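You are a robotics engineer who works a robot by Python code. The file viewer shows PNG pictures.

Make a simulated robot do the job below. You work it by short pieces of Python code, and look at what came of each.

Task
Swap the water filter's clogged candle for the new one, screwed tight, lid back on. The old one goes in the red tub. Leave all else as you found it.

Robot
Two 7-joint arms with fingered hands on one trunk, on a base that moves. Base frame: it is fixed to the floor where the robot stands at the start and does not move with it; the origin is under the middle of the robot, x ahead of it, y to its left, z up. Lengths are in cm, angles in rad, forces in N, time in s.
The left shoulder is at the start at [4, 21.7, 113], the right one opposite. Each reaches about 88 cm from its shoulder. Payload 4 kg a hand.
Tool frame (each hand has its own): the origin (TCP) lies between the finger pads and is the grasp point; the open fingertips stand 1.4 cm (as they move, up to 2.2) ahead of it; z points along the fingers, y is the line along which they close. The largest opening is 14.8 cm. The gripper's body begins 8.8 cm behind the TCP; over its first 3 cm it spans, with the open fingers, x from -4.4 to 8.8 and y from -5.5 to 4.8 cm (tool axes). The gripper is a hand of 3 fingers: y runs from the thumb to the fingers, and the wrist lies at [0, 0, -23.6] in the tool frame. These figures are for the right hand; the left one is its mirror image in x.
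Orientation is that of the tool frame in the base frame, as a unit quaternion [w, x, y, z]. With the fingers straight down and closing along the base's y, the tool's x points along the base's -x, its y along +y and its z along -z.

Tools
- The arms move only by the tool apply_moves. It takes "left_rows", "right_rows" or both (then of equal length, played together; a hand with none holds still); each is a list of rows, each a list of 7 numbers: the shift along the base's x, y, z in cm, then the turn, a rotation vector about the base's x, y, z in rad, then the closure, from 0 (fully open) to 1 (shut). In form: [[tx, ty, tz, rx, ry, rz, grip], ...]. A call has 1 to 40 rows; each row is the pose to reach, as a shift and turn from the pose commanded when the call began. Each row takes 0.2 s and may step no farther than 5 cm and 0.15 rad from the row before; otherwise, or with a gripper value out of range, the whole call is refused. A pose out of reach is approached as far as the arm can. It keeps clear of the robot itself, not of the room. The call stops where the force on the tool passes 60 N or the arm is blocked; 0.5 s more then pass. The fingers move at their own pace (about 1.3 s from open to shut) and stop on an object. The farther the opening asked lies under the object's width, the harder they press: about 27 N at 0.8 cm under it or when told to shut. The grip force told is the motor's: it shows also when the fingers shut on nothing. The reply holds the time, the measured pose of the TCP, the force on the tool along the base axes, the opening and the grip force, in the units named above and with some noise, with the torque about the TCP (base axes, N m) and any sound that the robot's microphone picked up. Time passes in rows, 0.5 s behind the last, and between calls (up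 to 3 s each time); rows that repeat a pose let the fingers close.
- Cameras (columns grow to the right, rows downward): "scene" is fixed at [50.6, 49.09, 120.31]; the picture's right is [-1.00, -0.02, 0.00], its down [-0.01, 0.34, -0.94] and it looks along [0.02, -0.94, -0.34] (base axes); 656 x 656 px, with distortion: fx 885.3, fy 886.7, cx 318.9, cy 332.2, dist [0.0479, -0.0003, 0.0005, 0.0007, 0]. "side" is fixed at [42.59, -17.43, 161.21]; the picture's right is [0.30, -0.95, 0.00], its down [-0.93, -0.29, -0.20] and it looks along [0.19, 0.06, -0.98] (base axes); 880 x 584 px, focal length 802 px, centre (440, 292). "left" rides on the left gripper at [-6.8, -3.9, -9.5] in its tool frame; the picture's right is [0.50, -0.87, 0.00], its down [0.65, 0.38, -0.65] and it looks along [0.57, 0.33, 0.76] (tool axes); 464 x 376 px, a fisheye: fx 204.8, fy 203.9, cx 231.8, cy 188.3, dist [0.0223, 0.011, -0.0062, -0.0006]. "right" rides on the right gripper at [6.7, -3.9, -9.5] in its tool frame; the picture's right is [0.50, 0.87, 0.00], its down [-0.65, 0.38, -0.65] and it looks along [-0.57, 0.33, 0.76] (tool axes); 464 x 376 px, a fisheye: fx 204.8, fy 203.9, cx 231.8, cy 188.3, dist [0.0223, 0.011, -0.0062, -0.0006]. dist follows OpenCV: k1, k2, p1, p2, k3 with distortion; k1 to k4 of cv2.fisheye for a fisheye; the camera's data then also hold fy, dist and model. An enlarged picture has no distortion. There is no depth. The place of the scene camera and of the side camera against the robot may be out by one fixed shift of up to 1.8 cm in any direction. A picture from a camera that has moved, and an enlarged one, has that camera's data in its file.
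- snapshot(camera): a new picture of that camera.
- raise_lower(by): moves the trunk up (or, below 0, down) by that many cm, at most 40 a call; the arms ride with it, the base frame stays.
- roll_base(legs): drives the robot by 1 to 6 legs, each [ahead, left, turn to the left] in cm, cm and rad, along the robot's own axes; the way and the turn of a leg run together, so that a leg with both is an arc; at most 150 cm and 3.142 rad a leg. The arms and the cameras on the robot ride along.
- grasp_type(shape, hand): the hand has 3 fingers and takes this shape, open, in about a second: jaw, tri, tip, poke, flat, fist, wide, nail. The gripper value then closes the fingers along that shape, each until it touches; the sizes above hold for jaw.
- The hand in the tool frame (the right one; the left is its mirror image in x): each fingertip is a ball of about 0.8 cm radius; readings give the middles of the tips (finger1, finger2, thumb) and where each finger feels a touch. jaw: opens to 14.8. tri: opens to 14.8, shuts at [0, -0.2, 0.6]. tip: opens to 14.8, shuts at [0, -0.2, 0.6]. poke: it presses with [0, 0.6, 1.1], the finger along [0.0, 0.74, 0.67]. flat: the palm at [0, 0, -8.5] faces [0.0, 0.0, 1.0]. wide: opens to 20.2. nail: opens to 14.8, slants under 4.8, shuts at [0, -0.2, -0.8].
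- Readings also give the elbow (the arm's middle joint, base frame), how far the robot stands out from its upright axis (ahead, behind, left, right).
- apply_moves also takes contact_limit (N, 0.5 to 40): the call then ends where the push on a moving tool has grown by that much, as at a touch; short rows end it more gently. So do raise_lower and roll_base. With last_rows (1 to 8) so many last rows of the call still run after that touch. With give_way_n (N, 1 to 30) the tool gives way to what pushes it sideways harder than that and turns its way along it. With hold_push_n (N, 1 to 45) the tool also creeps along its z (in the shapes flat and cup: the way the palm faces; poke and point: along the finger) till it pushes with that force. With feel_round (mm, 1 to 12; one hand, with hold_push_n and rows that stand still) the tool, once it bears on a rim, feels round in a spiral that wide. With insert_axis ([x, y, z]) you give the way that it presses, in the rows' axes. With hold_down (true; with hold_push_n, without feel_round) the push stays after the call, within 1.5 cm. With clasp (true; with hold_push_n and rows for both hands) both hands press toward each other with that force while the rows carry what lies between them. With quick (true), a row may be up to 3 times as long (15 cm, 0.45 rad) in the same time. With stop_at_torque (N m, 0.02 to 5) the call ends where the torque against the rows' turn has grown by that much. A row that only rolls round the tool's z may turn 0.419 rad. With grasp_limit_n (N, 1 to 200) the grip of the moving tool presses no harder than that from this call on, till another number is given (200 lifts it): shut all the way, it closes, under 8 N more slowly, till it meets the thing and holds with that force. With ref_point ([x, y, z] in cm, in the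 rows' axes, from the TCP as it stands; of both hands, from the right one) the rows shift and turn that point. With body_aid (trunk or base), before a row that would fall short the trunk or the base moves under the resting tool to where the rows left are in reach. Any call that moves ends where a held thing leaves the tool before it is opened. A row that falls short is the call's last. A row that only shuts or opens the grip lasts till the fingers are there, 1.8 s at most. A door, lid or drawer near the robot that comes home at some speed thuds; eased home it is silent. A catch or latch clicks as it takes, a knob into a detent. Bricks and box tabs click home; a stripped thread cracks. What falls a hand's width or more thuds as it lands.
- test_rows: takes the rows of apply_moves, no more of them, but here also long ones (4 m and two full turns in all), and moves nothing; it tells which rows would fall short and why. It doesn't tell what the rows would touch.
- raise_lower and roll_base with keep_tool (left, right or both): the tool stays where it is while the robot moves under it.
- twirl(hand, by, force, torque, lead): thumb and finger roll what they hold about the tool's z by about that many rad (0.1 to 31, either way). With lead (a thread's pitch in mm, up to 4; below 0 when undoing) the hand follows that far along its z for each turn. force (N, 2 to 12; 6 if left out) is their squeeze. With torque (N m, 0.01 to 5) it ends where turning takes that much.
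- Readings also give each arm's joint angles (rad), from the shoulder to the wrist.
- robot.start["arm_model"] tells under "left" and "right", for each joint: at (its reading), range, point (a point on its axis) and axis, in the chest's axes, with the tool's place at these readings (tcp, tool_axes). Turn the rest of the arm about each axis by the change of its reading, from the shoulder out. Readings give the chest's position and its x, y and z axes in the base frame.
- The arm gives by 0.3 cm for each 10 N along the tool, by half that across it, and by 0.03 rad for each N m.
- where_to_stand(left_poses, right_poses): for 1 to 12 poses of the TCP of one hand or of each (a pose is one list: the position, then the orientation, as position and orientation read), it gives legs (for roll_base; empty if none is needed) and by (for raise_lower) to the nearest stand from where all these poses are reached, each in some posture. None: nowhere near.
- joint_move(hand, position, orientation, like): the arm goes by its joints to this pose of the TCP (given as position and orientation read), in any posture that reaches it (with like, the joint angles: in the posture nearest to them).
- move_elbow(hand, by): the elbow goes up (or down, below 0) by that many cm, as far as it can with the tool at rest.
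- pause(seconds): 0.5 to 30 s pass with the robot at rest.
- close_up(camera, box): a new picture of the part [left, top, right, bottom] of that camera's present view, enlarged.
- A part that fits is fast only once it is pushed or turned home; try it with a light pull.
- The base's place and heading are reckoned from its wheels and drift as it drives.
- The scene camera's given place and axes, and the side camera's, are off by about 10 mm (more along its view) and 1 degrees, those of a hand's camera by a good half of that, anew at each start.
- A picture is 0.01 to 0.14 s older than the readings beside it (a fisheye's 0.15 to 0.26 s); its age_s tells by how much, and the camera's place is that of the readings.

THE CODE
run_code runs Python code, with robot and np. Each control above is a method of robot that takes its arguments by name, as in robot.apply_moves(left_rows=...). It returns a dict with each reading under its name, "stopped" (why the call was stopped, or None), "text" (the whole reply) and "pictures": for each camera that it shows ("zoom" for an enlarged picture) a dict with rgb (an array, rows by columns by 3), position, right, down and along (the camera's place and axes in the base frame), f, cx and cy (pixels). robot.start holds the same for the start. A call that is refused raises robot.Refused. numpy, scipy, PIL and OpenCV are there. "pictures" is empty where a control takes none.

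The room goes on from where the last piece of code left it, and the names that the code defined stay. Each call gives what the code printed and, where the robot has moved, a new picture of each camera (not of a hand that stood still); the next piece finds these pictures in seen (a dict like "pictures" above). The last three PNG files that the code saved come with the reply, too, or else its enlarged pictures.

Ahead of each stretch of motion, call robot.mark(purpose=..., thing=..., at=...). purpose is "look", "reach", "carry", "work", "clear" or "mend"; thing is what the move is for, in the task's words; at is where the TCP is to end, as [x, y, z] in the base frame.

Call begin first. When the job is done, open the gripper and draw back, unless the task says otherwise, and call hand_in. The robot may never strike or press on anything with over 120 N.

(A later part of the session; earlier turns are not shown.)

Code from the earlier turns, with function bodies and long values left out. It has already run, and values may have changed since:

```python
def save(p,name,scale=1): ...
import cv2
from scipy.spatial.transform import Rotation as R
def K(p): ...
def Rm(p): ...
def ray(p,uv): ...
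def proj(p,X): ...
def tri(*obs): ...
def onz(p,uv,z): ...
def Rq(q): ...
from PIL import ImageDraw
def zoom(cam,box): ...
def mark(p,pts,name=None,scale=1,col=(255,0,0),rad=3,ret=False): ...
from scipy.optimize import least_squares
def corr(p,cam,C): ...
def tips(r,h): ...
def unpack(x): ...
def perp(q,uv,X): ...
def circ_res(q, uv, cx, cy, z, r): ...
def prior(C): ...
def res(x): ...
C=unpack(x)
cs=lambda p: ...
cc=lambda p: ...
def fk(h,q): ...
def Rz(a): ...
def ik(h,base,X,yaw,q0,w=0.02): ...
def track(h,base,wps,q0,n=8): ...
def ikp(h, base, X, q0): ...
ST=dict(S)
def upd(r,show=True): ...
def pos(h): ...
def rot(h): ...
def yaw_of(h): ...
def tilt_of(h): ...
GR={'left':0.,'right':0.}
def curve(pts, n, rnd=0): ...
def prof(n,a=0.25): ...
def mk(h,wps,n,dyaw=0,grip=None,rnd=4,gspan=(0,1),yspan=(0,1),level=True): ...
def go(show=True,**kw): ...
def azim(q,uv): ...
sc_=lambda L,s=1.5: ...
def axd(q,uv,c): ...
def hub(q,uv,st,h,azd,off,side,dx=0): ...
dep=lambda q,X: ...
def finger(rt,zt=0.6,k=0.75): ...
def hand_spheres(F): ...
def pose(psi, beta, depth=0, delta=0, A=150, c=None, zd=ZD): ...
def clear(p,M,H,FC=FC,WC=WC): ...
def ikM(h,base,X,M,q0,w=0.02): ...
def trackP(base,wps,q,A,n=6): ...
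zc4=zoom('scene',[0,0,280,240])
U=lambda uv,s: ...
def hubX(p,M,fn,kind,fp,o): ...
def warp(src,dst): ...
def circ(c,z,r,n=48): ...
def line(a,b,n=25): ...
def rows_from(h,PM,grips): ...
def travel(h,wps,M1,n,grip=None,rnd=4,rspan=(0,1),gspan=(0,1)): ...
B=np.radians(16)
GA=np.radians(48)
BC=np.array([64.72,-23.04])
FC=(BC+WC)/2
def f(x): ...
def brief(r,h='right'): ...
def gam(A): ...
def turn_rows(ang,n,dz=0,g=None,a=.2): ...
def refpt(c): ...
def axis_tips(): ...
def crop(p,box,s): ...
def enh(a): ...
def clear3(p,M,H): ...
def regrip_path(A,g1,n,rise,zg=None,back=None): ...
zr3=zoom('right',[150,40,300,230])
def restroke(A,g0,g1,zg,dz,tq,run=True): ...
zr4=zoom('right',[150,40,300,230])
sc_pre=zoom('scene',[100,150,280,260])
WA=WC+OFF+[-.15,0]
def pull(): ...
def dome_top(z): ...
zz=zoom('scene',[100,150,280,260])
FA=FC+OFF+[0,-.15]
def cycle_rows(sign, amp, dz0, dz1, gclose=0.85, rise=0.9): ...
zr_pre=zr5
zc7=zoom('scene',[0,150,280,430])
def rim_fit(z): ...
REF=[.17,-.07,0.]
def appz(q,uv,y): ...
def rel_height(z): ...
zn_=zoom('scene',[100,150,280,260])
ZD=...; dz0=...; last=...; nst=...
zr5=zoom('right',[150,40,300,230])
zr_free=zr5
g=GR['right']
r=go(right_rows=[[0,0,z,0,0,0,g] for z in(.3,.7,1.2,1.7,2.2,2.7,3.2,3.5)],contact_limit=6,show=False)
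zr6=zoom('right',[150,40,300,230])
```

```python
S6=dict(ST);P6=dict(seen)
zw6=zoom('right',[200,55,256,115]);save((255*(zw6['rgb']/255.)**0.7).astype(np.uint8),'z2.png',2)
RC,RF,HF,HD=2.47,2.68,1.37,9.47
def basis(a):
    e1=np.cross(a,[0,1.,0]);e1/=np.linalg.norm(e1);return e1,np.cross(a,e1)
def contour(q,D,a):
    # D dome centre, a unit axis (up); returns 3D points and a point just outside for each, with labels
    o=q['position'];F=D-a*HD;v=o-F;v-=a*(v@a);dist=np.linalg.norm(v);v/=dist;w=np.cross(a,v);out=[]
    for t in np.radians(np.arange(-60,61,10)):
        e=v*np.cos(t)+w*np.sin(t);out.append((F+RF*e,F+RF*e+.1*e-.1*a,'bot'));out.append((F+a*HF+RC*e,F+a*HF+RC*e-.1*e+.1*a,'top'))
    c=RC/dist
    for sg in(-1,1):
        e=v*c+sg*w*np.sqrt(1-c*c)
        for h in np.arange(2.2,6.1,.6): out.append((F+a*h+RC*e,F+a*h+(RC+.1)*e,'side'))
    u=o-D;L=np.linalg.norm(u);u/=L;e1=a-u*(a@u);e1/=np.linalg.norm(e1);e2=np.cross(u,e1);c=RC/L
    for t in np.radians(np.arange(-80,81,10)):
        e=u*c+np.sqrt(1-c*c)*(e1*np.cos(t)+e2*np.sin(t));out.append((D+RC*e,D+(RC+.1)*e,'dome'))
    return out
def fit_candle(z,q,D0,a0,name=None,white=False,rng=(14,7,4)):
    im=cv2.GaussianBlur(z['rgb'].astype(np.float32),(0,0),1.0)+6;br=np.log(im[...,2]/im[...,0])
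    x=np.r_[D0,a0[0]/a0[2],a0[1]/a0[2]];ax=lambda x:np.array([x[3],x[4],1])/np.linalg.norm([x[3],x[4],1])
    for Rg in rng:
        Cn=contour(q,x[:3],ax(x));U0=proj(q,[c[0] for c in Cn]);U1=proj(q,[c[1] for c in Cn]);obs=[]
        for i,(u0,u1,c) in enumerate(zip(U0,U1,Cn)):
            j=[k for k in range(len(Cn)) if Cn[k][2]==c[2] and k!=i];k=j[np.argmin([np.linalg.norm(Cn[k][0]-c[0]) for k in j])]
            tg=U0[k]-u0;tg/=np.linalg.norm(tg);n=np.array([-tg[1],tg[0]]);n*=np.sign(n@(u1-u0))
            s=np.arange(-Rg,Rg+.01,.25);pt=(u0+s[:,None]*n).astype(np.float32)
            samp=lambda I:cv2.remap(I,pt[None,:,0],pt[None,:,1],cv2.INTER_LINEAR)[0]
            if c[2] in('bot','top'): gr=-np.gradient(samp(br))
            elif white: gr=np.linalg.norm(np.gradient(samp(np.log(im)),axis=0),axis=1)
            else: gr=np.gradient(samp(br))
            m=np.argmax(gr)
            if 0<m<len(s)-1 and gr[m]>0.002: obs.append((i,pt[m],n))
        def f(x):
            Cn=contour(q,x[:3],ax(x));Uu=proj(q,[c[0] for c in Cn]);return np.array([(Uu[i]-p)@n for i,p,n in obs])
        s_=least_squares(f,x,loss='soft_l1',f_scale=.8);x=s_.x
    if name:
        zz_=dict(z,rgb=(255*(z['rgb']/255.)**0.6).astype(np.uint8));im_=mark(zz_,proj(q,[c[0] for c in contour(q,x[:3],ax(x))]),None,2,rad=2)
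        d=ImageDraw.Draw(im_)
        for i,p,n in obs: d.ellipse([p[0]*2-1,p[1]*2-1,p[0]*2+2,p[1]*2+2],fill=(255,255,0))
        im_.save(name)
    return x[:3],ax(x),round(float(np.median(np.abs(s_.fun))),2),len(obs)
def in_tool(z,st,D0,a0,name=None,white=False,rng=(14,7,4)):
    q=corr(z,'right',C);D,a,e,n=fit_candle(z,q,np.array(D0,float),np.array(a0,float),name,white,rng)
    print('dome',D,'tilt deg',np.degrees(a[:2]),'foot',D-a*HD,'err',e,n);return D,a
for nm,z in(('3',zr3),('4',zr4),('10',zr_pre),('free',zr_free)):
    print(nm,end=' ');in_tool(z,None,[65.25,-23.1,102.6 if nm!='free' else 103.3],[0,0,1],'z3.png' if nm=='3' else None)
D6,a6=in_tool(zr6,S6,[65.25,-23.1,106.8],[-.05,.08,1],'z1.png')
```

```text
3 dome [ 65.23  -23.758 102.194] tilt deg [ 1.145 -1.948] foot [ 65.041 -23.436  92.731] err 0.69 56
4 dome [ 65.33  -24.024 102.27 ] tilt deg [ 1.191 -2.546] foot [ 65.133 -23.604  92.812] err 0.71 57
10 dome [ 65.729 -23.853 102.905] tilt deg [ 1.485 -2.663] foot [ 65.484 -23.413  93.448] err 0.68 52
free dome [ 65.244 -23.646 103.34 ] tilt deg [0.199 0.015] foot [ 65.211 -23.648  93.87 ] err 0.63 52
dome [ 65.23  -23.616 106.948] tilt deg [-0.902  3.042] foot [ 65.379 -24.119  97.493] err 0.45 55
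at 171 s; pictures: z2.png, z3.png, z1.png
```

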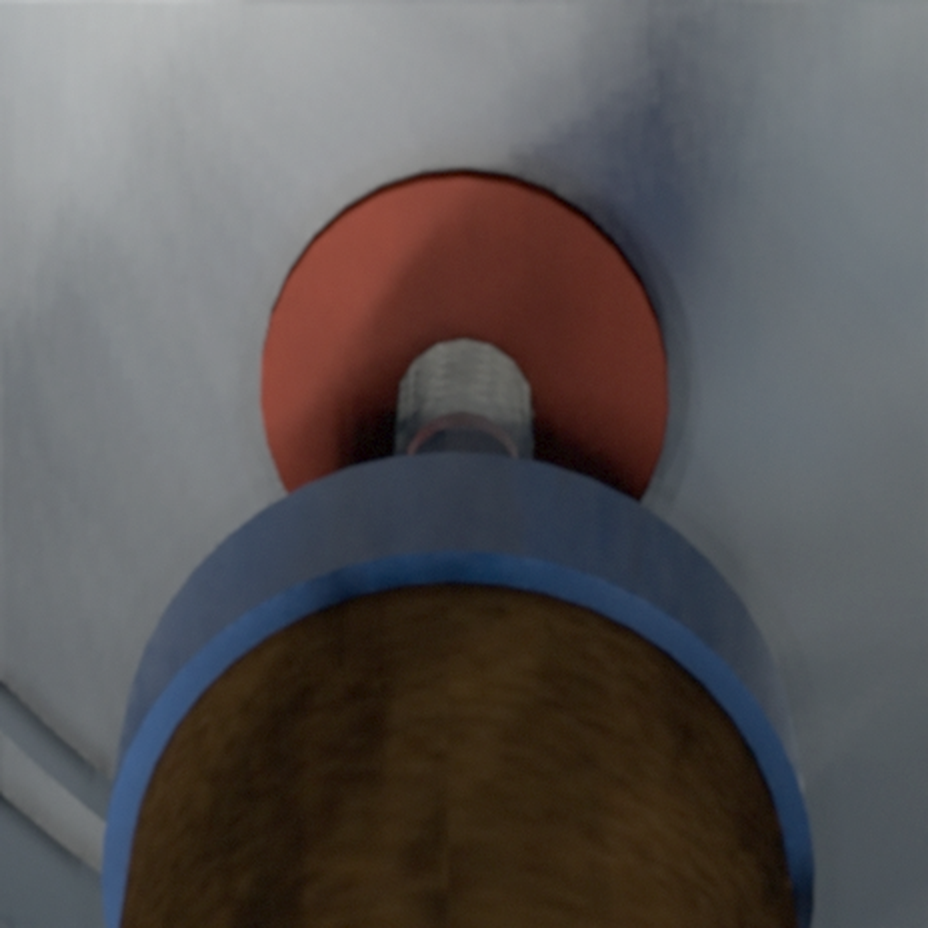

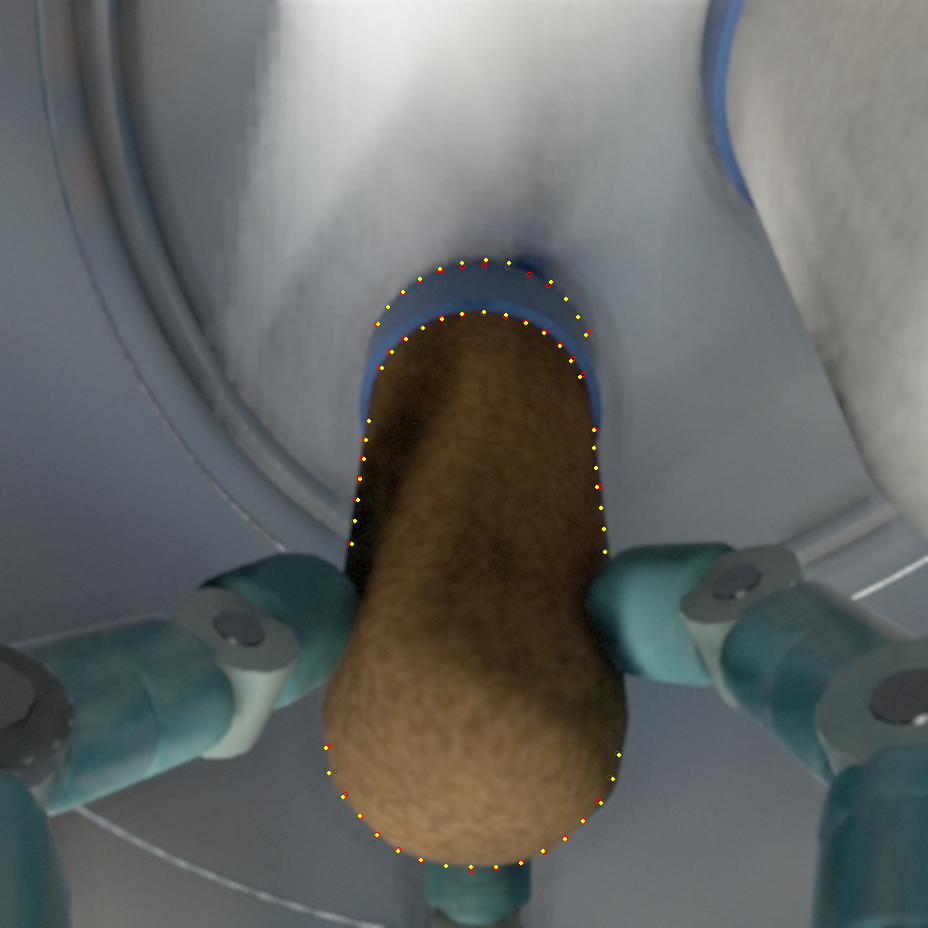

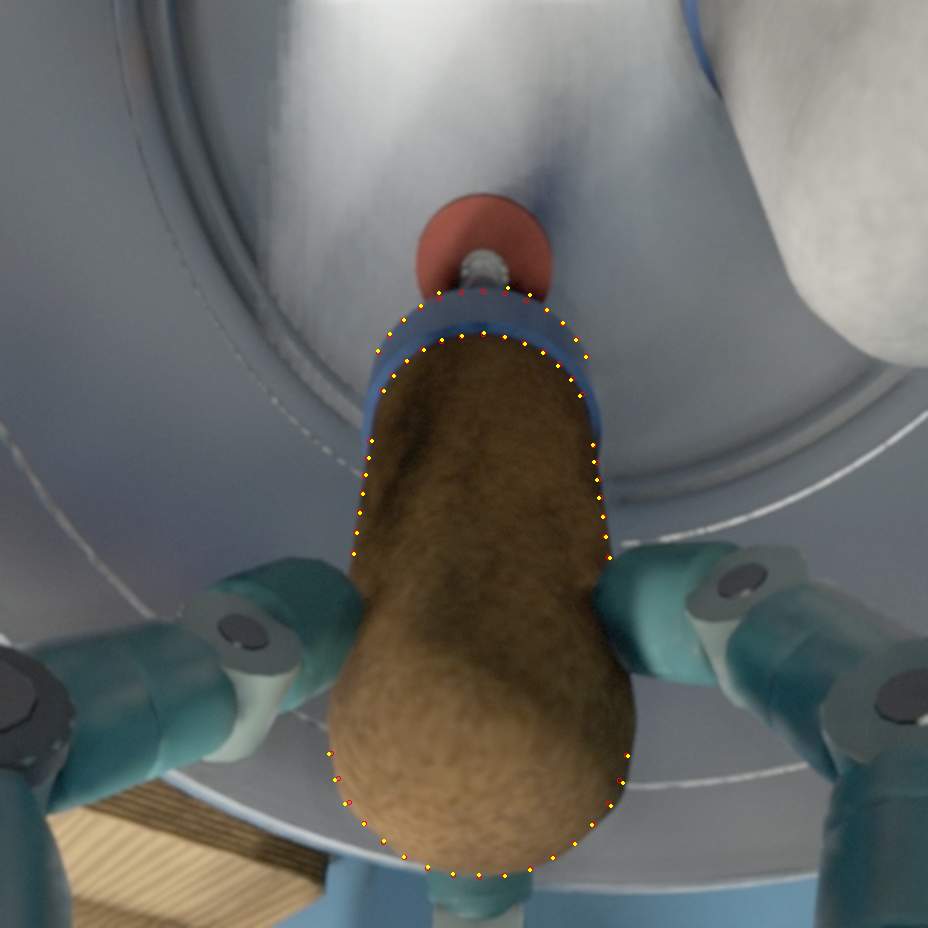

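```python
TB=np.radians([1.3,-2.4])
a_true=np.r_[a6[:2]-TB,0];a_true[2]=np.sqrt(1-a_true@a_true)
def align(a):
    v=np.cross(a,[0,0,1.]);s=np.linalg.norm(v);return R.from_rotvec(v/s*np.arcsin(s)) if s>0 else R.identity()
Mv=(align(a_true)*rot('right')).as_matrix();Mt=Rz(np.radians(-30))@Mv
def sim(PM,q=None,every=2):
    q=np.array(ST['right_joint angles']) if q is None else q;bx,by,th=ST['robot x, y, heading'];base=(bx,by,th,ST['chest position'][2])
    for i,(p,M) in enumerate(PM):
        q,e,el=ikM('right',base,p,M,q)
        if i%every==0 or i==len(PM)-1: print(i,np.round(p,0),'err %.1f'%e,np.round(q,2),'elbow',np.round(el,0))
    return q
p=pos('right')
PM,gs=travel('right',[[65.4,-22.6,121],[76.5,8,121],[76.5,8,92]],Mt,26,rnd=[3.5,9],rspan=(0,.2))
q=sim(PM)
a_t=rot('right').inv().apply(a_true)
for p_,M in PM[:12]:
    F=p_+M@[0,0,.3]-M@a_t*9.47;print(np.round(F,1),round(10.2-np.linalg.norm(F[:2]-FA)-2.7,1),round(np.linalg.norm(F[:2]-WA)-5.15,1))
rows=rows_from('right',PM,gs);print(robot.test_rows(right_rows=rows)['text'])
```

```text
0 [ 65. -23. 108.] err 0.0 [ 1.87  1.43 -1.61  2.36 -2.56  2.59 -2.68] elbow [ 58. -45. 125.]
2 [ 65. -23. 111.] err 0.0 [ 1.98  1.41 -1.62  2.3  -2.59  2.74 -2.71] elbow [ 59. -44. 126.]
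4 [ 65. -23. 116.] err 0.0 [ 2.38  1.34 -1.91  2.18 -2.52  2.84 -2.67] elbow [ 58. -44. 130.]
6 [ 66. -20. 121.] err 0.0 [ 2.47  1.21 -1.95  2.   -2.41  2.83 -2.5 ] elbow [ 59. -41. 135.]
8 [ 69. -14. 121.] err 0.0 [ 2.25  1.05 -1.78  1.87 -2.35  2.74 -2.37] elbow [ 62. -35. 135.]
10 [ 71.  -7. 121.] err 0.0 [ 2.13  0.89 -1.71  1.71 -2.34  2.68 -2.32] elbow [ 65. -29. 136.]
12 [ 73.  -1. 121.] err 0.0 [ 2.06  0.72 -1.69  1.5  -2.35  2.63 -2.33] elbow [ 66. -23. 137.]
14 [ 75.   5. 120.] err 0.0 [ 1.99  0.55 -1.68  1.27 -2.36  2.57 -2.35] elbow [ 66. -16. 136.]
16 [ 76.   8. 114.] err 0.0 [ 1.85  0.5  -1.62  1.22 -2.39  2.47 -2.27] elbow [ 67. -14. 132.]
18 [ 76.   8. 107.] err 0.0 [ 1.7   0.53 -1.55  1.29 -2.43  2.37 -2.15] elbow [ 68. -14. 127.]
20 [ 76.   8. 101.] err 0.0 [ 1.55  0.54 -1.51  1.32 -2.46  2.27 -2.07] elbow [ 68. -14. 123.]
22 [76.  8. 95.] err 0.0 [ 1.44  0.54 -1.48  1.31 -2.49  2.17 -2.01] elbow [ 68. -14. 119.]
24 [76.  8. 92.] err 0.0 [ 1.38  0.53 -1.47  1.29 -2.51  2.12 -1.99] elbow [ 68. -14. 117.]
25 [76.  8. 92.] err 0.0 [ 1.37  0.53 -1.47  1.29 -2.51  2.11 -1.99] elbow [ 68. -14. 117.]
[ 65.5 -24.   97.9] 2.2 4.8
[ 65.5 -23.9  99. ] 2.3 4.7
[ 65.4 -23.7 100.9] 2.5 4.6
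[ 65.4 -23.5 103.4] 2.7 4.4
[ 65.4 -23.2 106.3] 3.0 4.1
[ 65.5 -22.6 109.5] 3.6 3.5
[ 66.4 -20.  111.2] 6.3 0.7
[ 67.5 -16.8 111.2] 5.4 -2.6
[ 68.6 -13.7 111.2] 2.0 -4.2
[ 69.8 -10.6 111.2] -1.3 -1.0
[ 70.9  -7.5 111.2] -4.6 2.3
[ 72.   -4.4 111.2] -7.9 5.6
right 26 rows, max step 3.32 cm 0.122 rad
every row is in reach
right fingertips at the last pose, as now bent (base frame): [[79.1, 9.4, 91.0], [76.6, 5.0, 91.8], [74.0, 9.2, 91.1]]
at 171 s; pictures: scene, side
```

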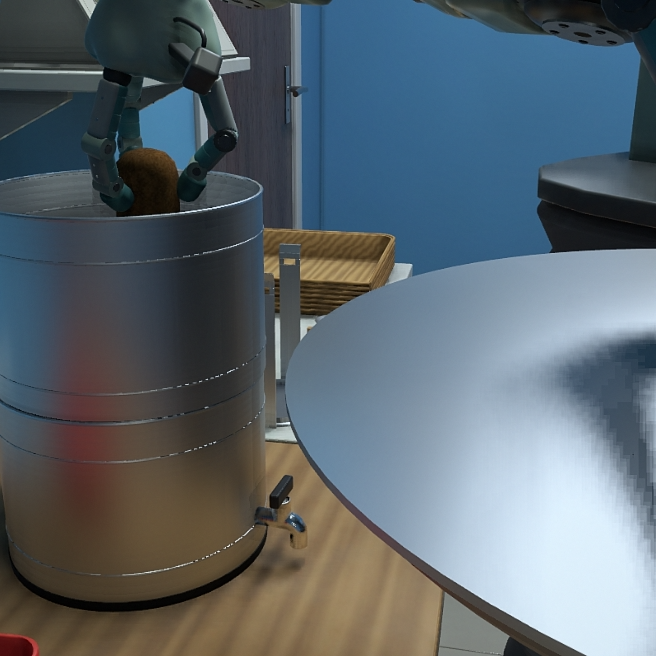

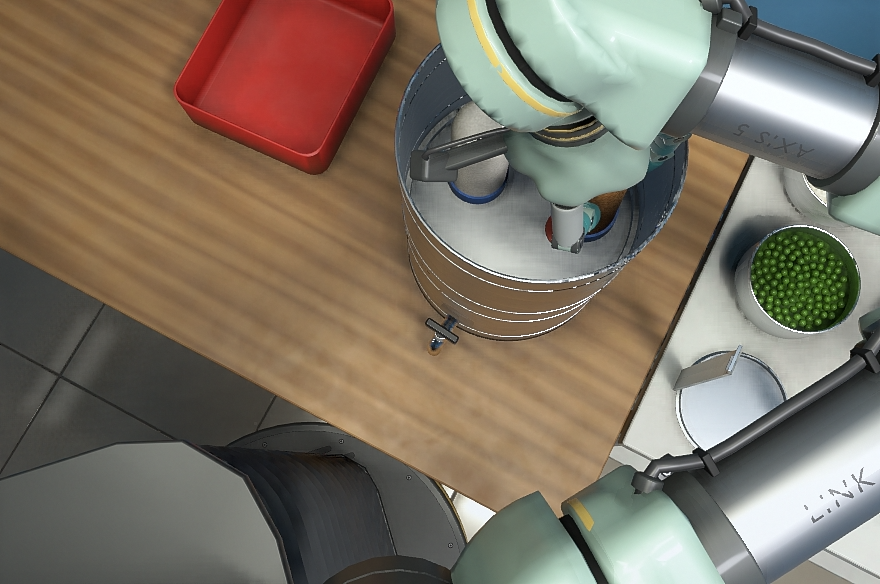

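```python
PM,gs=travel('right',[[65.4,-22.6,120],[76.8,8,120],[76.8,8,91.5]],Mt,24,rnd=[3.,9],rspan=(0,.2))
rows=rows_from('right',PM,gs)
robot.mark(purpose='carry',thing='the clogged candle',at=[76.8,8,88.0])
r=go(right_rows=rows,show=False);brief(r)
S7=dict(ST);P7=dict(seen)
zr7=zoom('right',[150,40,300,230]);save((255*(zr7['rgb']/255.)**0.6).astype(np.uint8),'z1.png',1.5)
```

```text
right 24 rows, max step 3.54 cm 0.134 rad
stop None | pos [76.61  8.04 91.29] F [-0.2, 0.0, -1.9] None T [-0.02, 0.0, 0.01] w 4.31 g 24.8 q [ 1.52  0.53 -1.75  1.32 -2.21  1.87 -1.82] el [68.17, -14.5, 120.45]
at 176 s; pictures: scene, right, side, z1.png
```

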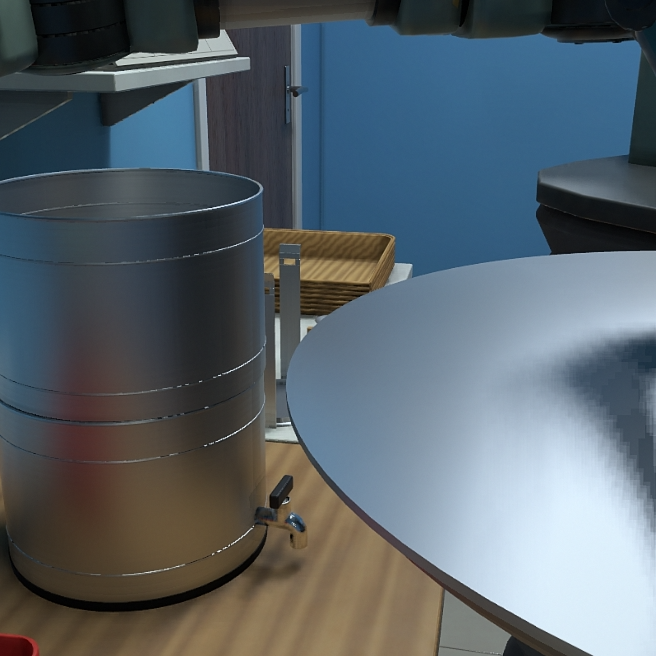

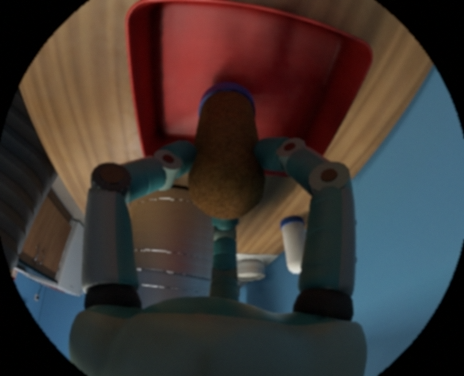

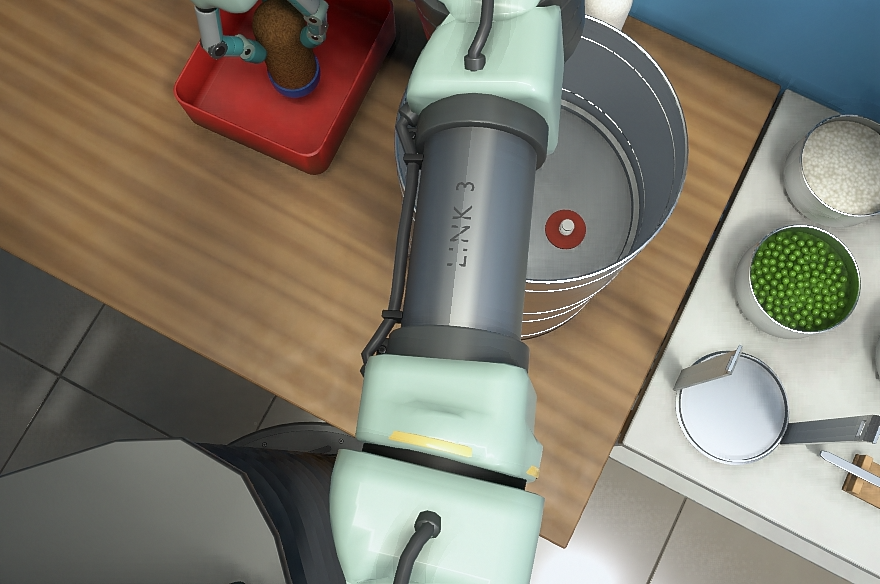

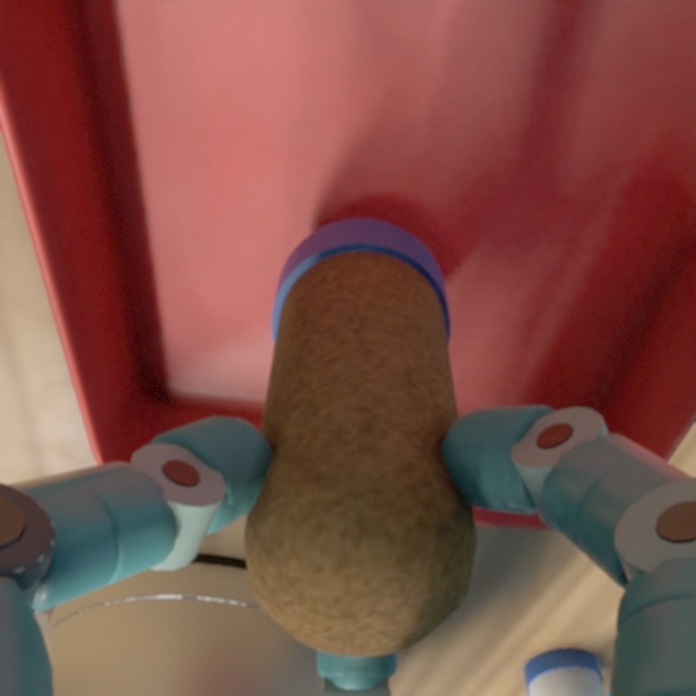

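```python
zst=zoom('side',[505,190,625,270]);save(zst,'z1.png',1.3)
zn7=zoom('right',[265,200,330,290]);save((255*(zn7['rgb']/255.)**0.7).astype(np.uint8),'z2.png',2)
g=GR['right']
r=go(right_rows=[[0,0,-z,0,0,0,g] for z in(.5,1,1.5,2,2.5,2.9,3.2,3.5,3.8,4.1,4.4)],contact_limit=3,show=False);brief(r)
print(pos('right'))
```

```text
stop stopped in row 10 (right hand): the force on the tool changed by as much as was asked; the commanded pose now lies on the row's line, as far along as the tool got | pos [76.65  8.17 88.16] F [-1.7, 0.3, 0.0] None T [-0.03, 0.0, -0.01] w 4.27 g 24.9 q [ 1.44  0.52 -1.71  1.29 -2.26  1.83 -1.82] el [67.72, -13.77, 118.36]
[76.65  8.17 88.16]
at 179 s; pictures: scene, right, side, z1.png, z2.png
```

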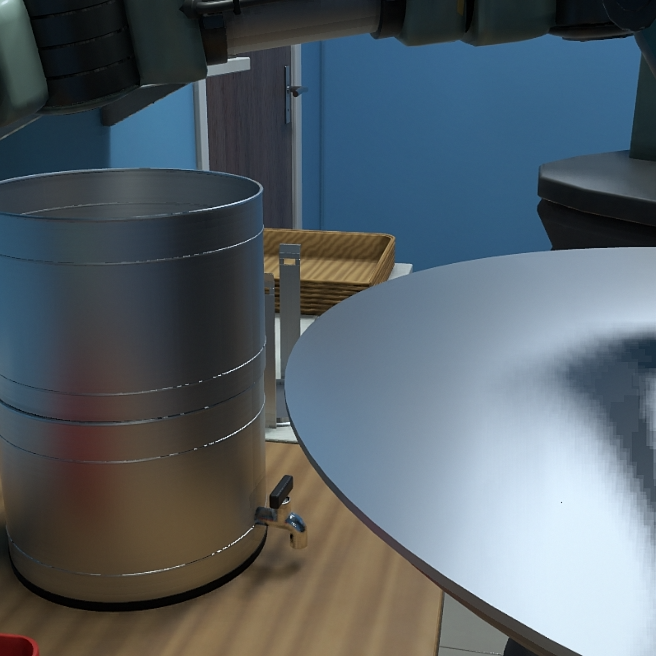

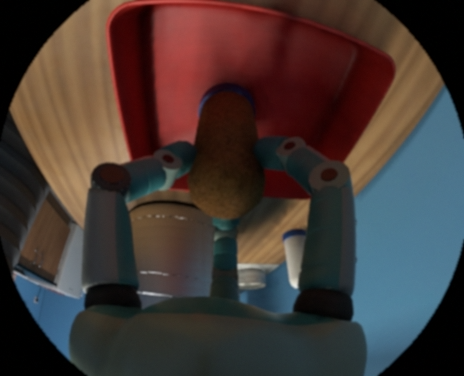

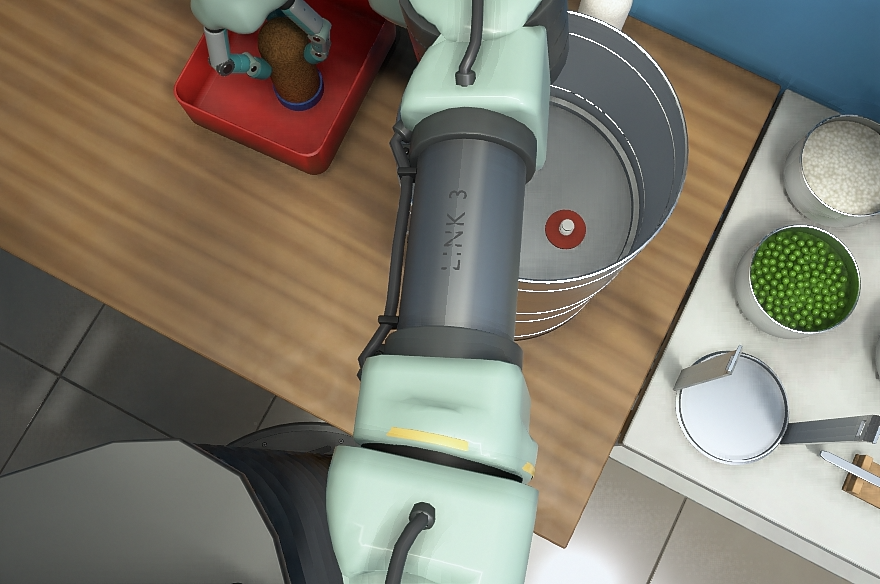

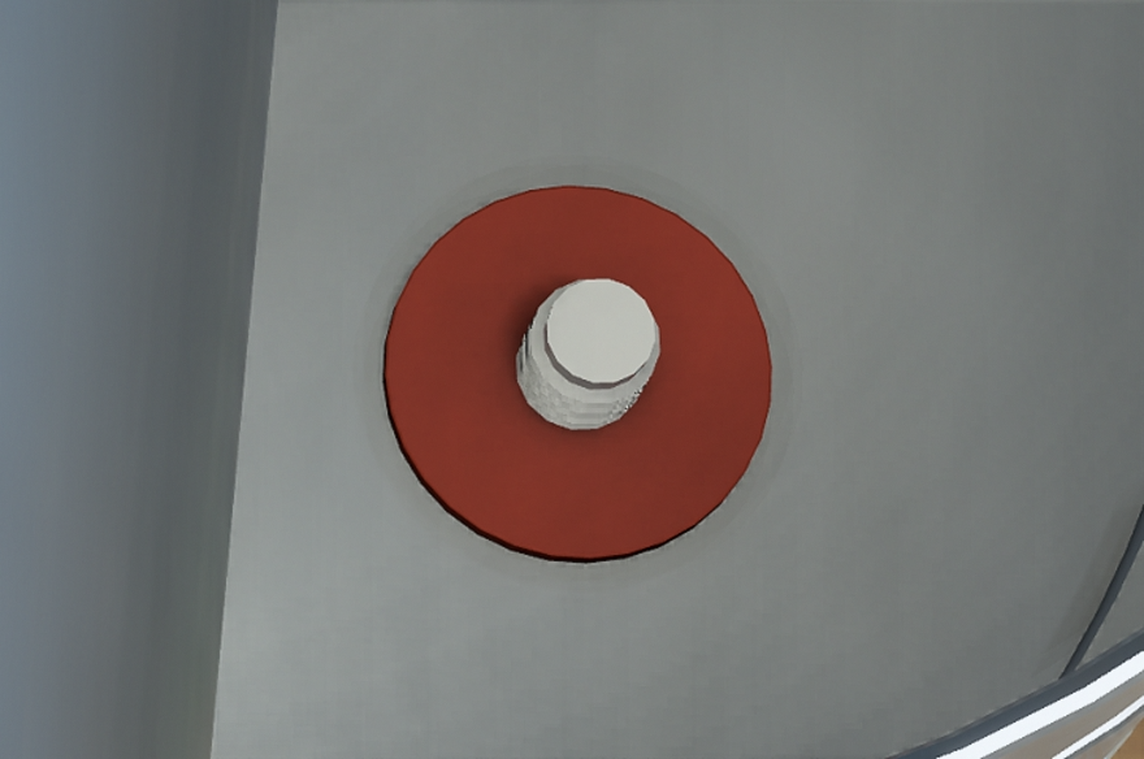

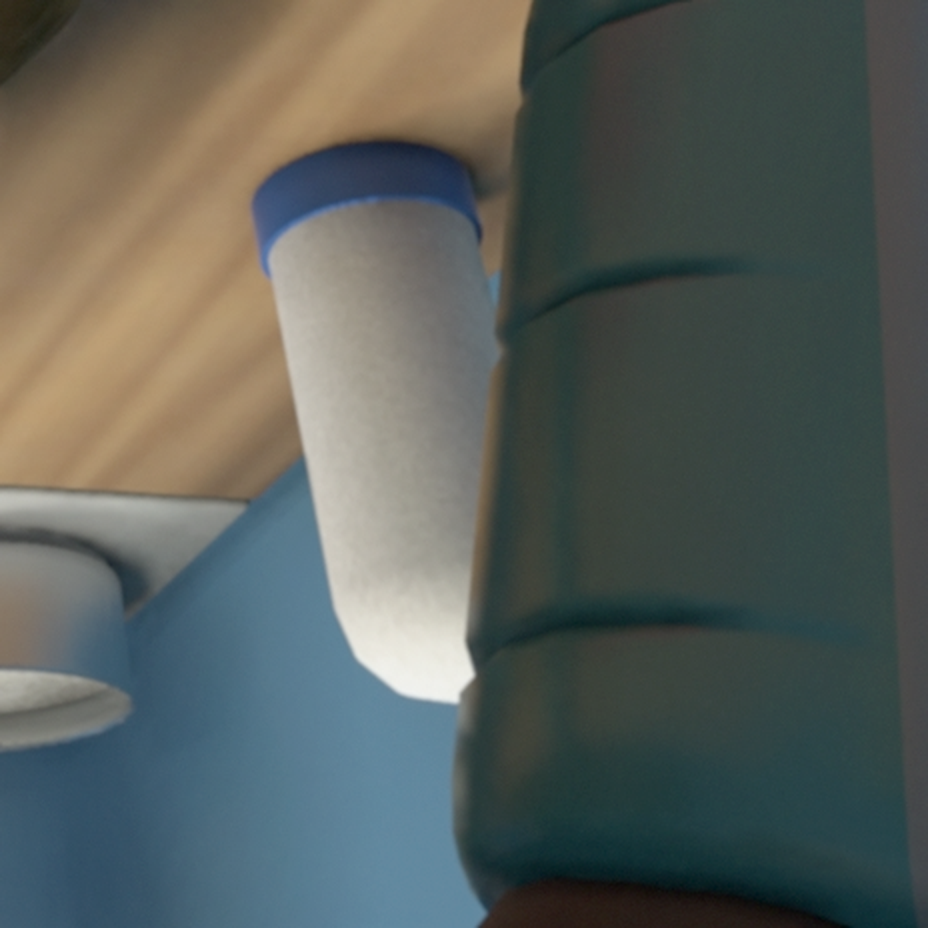

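```python
qn7=corr(zn7,'right',C)
print('foot front',onz(qn7,(375/2,142/2),78));o,d=ray(qn7,(253/2,205/2));o2,d2=ray(qn7,(482/2,225/2))
am=(np.arctan2(d[1],d[0])+np.arctan2(d2[1],d2[0]))/2;hf=abs(np.arctan2(d[1],d[0])-np.arctan2(d2[1],d2[0]))/2
print('from bearing',o[:2]+RF/np.sin(hf)*np.array([np.cos(am),np.sin(am)]),'x at y=-21.5',o[0]+(-21.5-o[1])/np.tan(am))
qst=cs(zst);wp=[U(p,1.3) for p in [(386,370),(440,240),(575,186),(715,243),(772,375),(715,505),(580,557),(445,505)]]
s_=least_squares(lambda v:[circ_res(qst,uv,v[0],v[1],92.8,v[2]) for uv in wp],[*BC,1.8]);print('washer',s_.x);WS=s_.x
o,d=ray(qst,U((602,331),1.3));t=(WS[:2]-o[:2])@d[:2]/(d[:2]@d[:2]);print('stud top',o+t*d)
NA=np.array([91.4,-21.5]);PSI=np.radians(-70)
pN,MN=pose(PSI,B,0,0,150,c=NA,zd=92.6)
p=pos('right')
PM,gs=travel('right',[p+[0,.8,8.5],[86,-3,98],[90.6,-20,98],pN],MN,18,rnd=[3.5,8,4],rspan=(.15,.8))
q=sim(PM)
rows=[[0,0,0,0,0,0,.52]]+rows_from('right',PM,[.52]*len(PM));print(robot.test_rows(right_rows=rows)['text'])
Hw=hand_spheres(finger(4.35,.6,.7));nw=np.array([np.cos(-.188),np.sin(-.188)])
def wallclear(p,M,H): X=p+H[:,:3]@M.T;return round(float((((np.array([96.1,-24.66])-X[:,:2])@nw)-H[:,3]).min()),1)
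print([wallclear(p,M,Hw) for p,M in PM]);print([clear(p_,M,Hw,np.array([0,0.]),p[:2])[1] if 0 else round(float((np.hypot(np.linalg.norm((p_+Hw[:,:3]@M.T)[:,:2]-p[:2],axis=1),np.maximum(0,(p_+Hw[:,:3]@M.T)[:,2]-87.8))-2.47-Hw[:,3]).min()),1) for p_,M in PM])
```

```text
foot front [ 90.519 -19.367  78.   ]
from bearing [ 90.783 -22.024] x at y=-21.5 90.60118399609097
washer [ 64.526 -23.159   1.774]
stud top [ 64.524 -23.169  94.109]
0 [77.  8. 89.] err 0.0 [ 1.44  0.5  -1.72  1.24 -2.24  1.84 -1.85] elbow [ 68. -13. 118.]
2 [77.  9. 92.] err 0.0 [ 1.51  0.51 -1.72  1.27 -2.23  1.9  -1.87] elbow [ 68. -13. 121.]
4 [78.  7. 97.] err 0.0 [ 1.61  0.55 -1.76  1.27 -2.2   1.97 -1.99] elbow [ 68. -15. 124.]
6 [82.  2. 97.] err 0.0 [ 1.64  0.63 -1.8   1.23 -2.2   1.95 -2.17] elbow [ 68. -17. 125.]
8 [85. -3. 98.] err 0.0 [ 1.66  0.71 -1.84  1.21 -2.2   1.92 -2.34] elbow [ 68. -20. 125.]
10 [87. -9. 98.] err 0.0 [ 1.68  0.8  -1.88  1.21 -2.21  1.89 -2.48] elbow [ 68. -24. 125.]
12 [ 89. -14.  98.] err 0.0 [ 1.71  0.9  -1.92  1.22 -2.23  1.85 -2.62] elbow [ 67. -28. 125.]
14 [ 91. -20.  97.] err 0.0 [ 1.69  0.98 -1.92  1.18 -2.22  1.79 -2.72] elbow [ 67. -30. 125.]
16 [ 91. -21.  93.] err 0.0 [ 1.6   0.99 -1.9   1.12 -2.2   1.7  -2.72] elbow [ 67. -31. 123.]
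17 [ 91. -21.  93.] err 0.0 [ 1.59  0.99 -1.9   1.11 -2.19  1.69 -2.72] elbow [ 67. -30. 123.]
right 18 rows, max step 2.99 cm 0.037 rad
every row is in reach
right fingertips at the last pose, as now bent (base frame): [[93.4, -19.4, 92.0], [92.5, -24.3, 93.1], [88.8, -21.3, 92.0]]
[19.5, 19.5, 19.6, 19.3, 17.7, 15.6, 13.6, 11.7, 10.0, 8.4, 7.1, 5.9, 4.9, 3.6, 2.5, 1.8, 1.5, 1.4]
[0.9, 1.2, 2.4, 4.2, 4.9, 5.2, 6.4, 8.4, 10.6, 13.0, 15.5, 18.2, 21.0, 23.7, 25.6, 26.0, 26.0, 26.0]
at 179 s; pictures: scene, side
```

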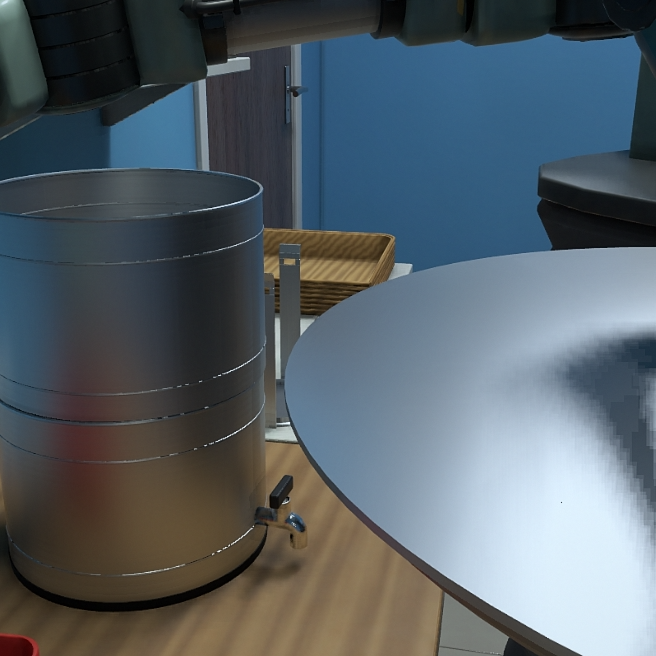

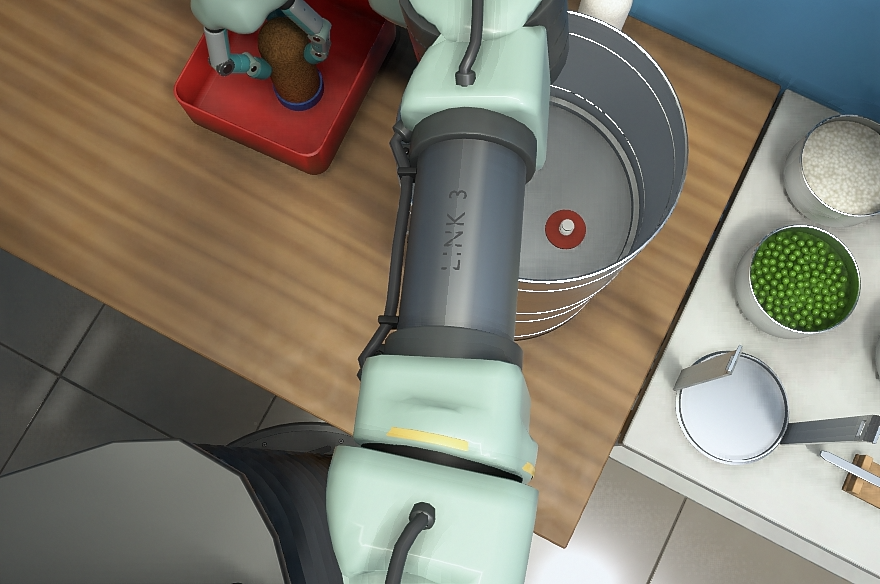

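```python
NA=np.array([91.0,-21.6]);pN,MN=pose(PSI,B,0,0,150,c=NA,zd=92.6);p=pos('right')
PM,gs=travel('right',[p+[0,.8,8.5],[86,-3,98],[90.3,-20,98],pN],MN,18,rnd=[3.5,8,4],rspan=(.15,.8))
rows=[[0,0,0,0,0,0,.52]]*2+rows_from('right',PM,[.52]*len(PM))
robot.mark(purpose='reach',thing='the new candle',at=[float(v) for v in pN])
r=go(right_rows=rows,show=False);brief(r)
S8=dict(ST);P8=dict(seen)
zr8=zoom('right',[150,20,300,210])
D8,a8=in_tool(zr8,S8,[91,-22,87.5],[0,0,1],'z1.png',white=True,rng=(20,10,5,3))
```

```text
right 18 rows, max step 2.99 cm 0.037 rad
stop None | pos [ 90.99 -21.6   92.98] F [-0.3, 0.1, 0.3] None T [0.0, -0.01, -0.04] w 7.08 g 0.1 q [ 1.64  1.02 -1.94  1.18 -2.19  1.68 -2.67] el [66.45, -31.68, 123.27]
dome [ 91.045 -21.372  87.858] tilt deg [-0.529  1.419] foot [ 91.133 -21.607  78.391] err 0.38 56
at 184 s; pictures: scene, right, side, z1.png
```

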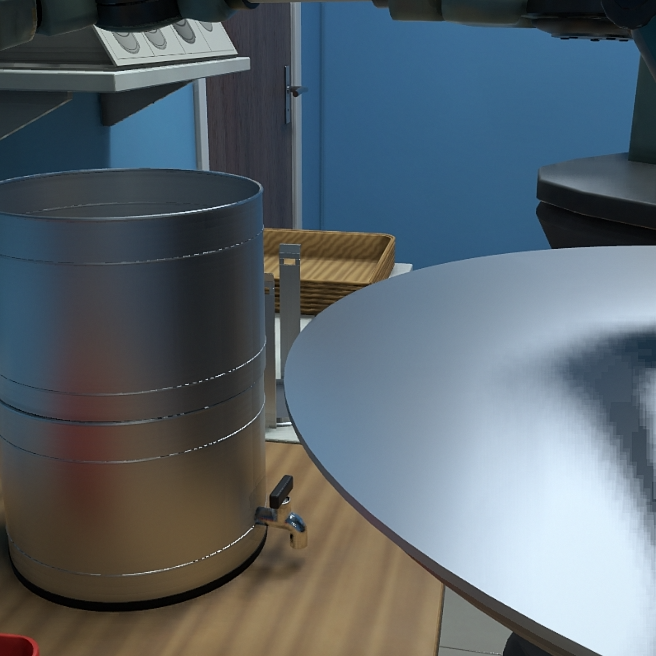

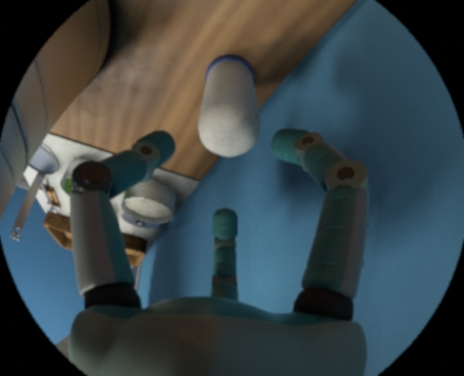

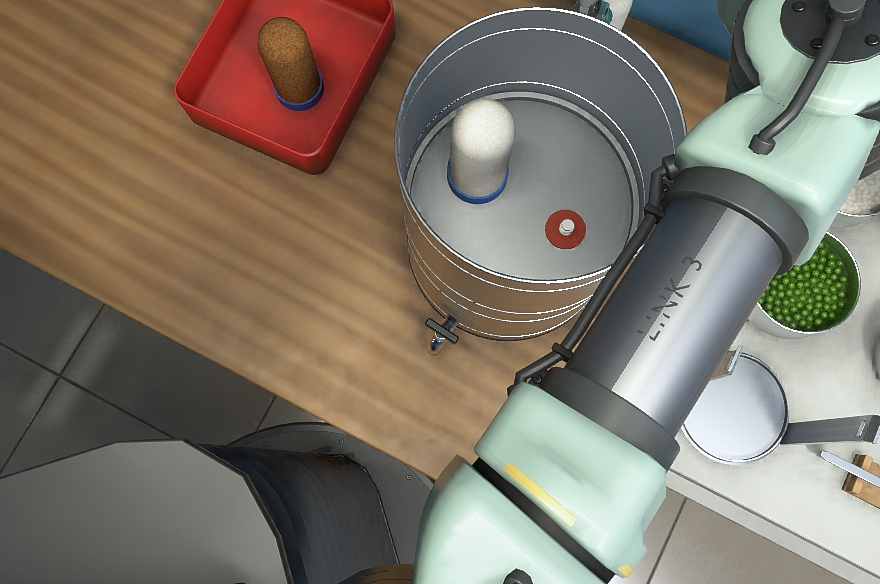

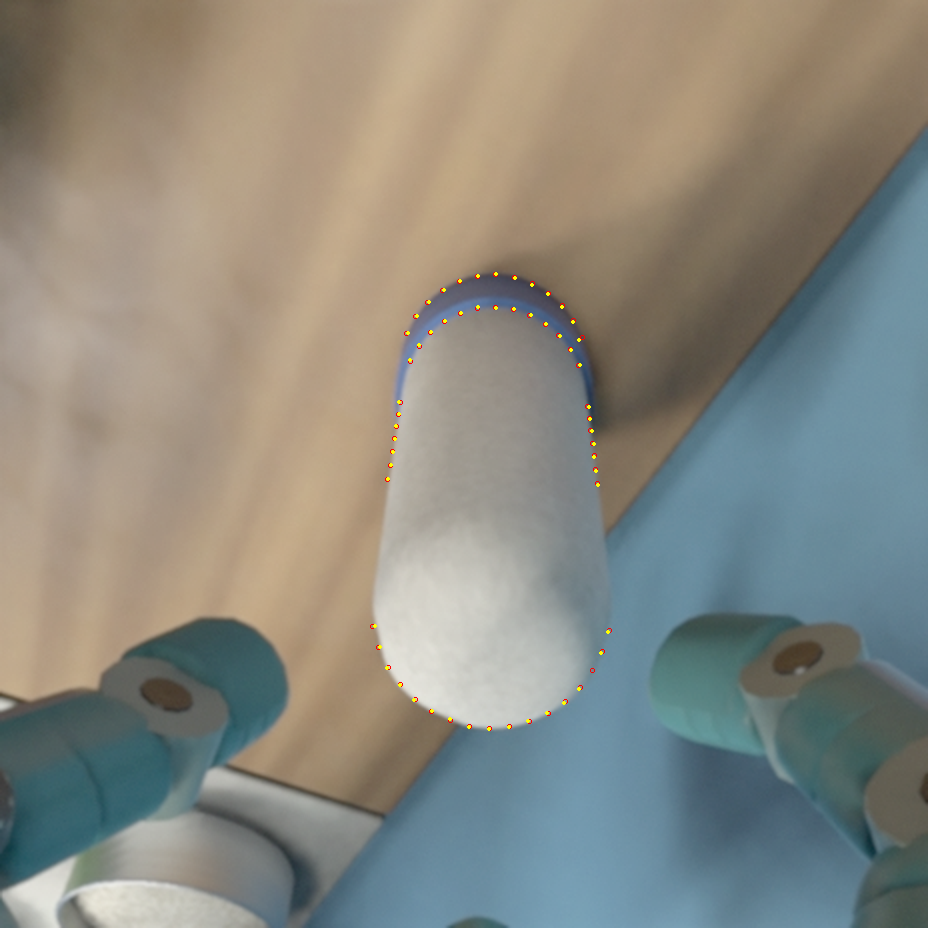

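```python
q8=corr(zr8,'right',C)
T8=tips(ST,'right');print(ST['right_fingertips'],proj(q8,T8)*2)
zt8=zoom('right',[130,110,330,260]);qq=corr(zt8,'right',C)
mark(dict(zt8,rgb=(255*(zt8['rgb']/255.)**0.6).astype(np.uint8)),proj(qq,T8),'z1.png',2.2)
zs8=zoom('side',[550,0,660,60]);mark(zs8,proj(cs(zs8),np.array(T8)-[.7,0,0]),'z2.png',1.2)
print(proj(cs(zs8),np.array(T8)-[.7,0,0])*1.2)
```

```text
[[3.75, 2.12, 0.64], [-3.79, 2.05, 0.57], [-0.02, -4.28, 0.59]] [[713.827 678.914]
 [482.379 954.731]
 [244.954 687.542]]
[[ 417.13  -548.58 ]
 [1133.18  -345.111]
 [ 494.537  124.922]]
at 184 s; pictures: z1.png, z2.png
```

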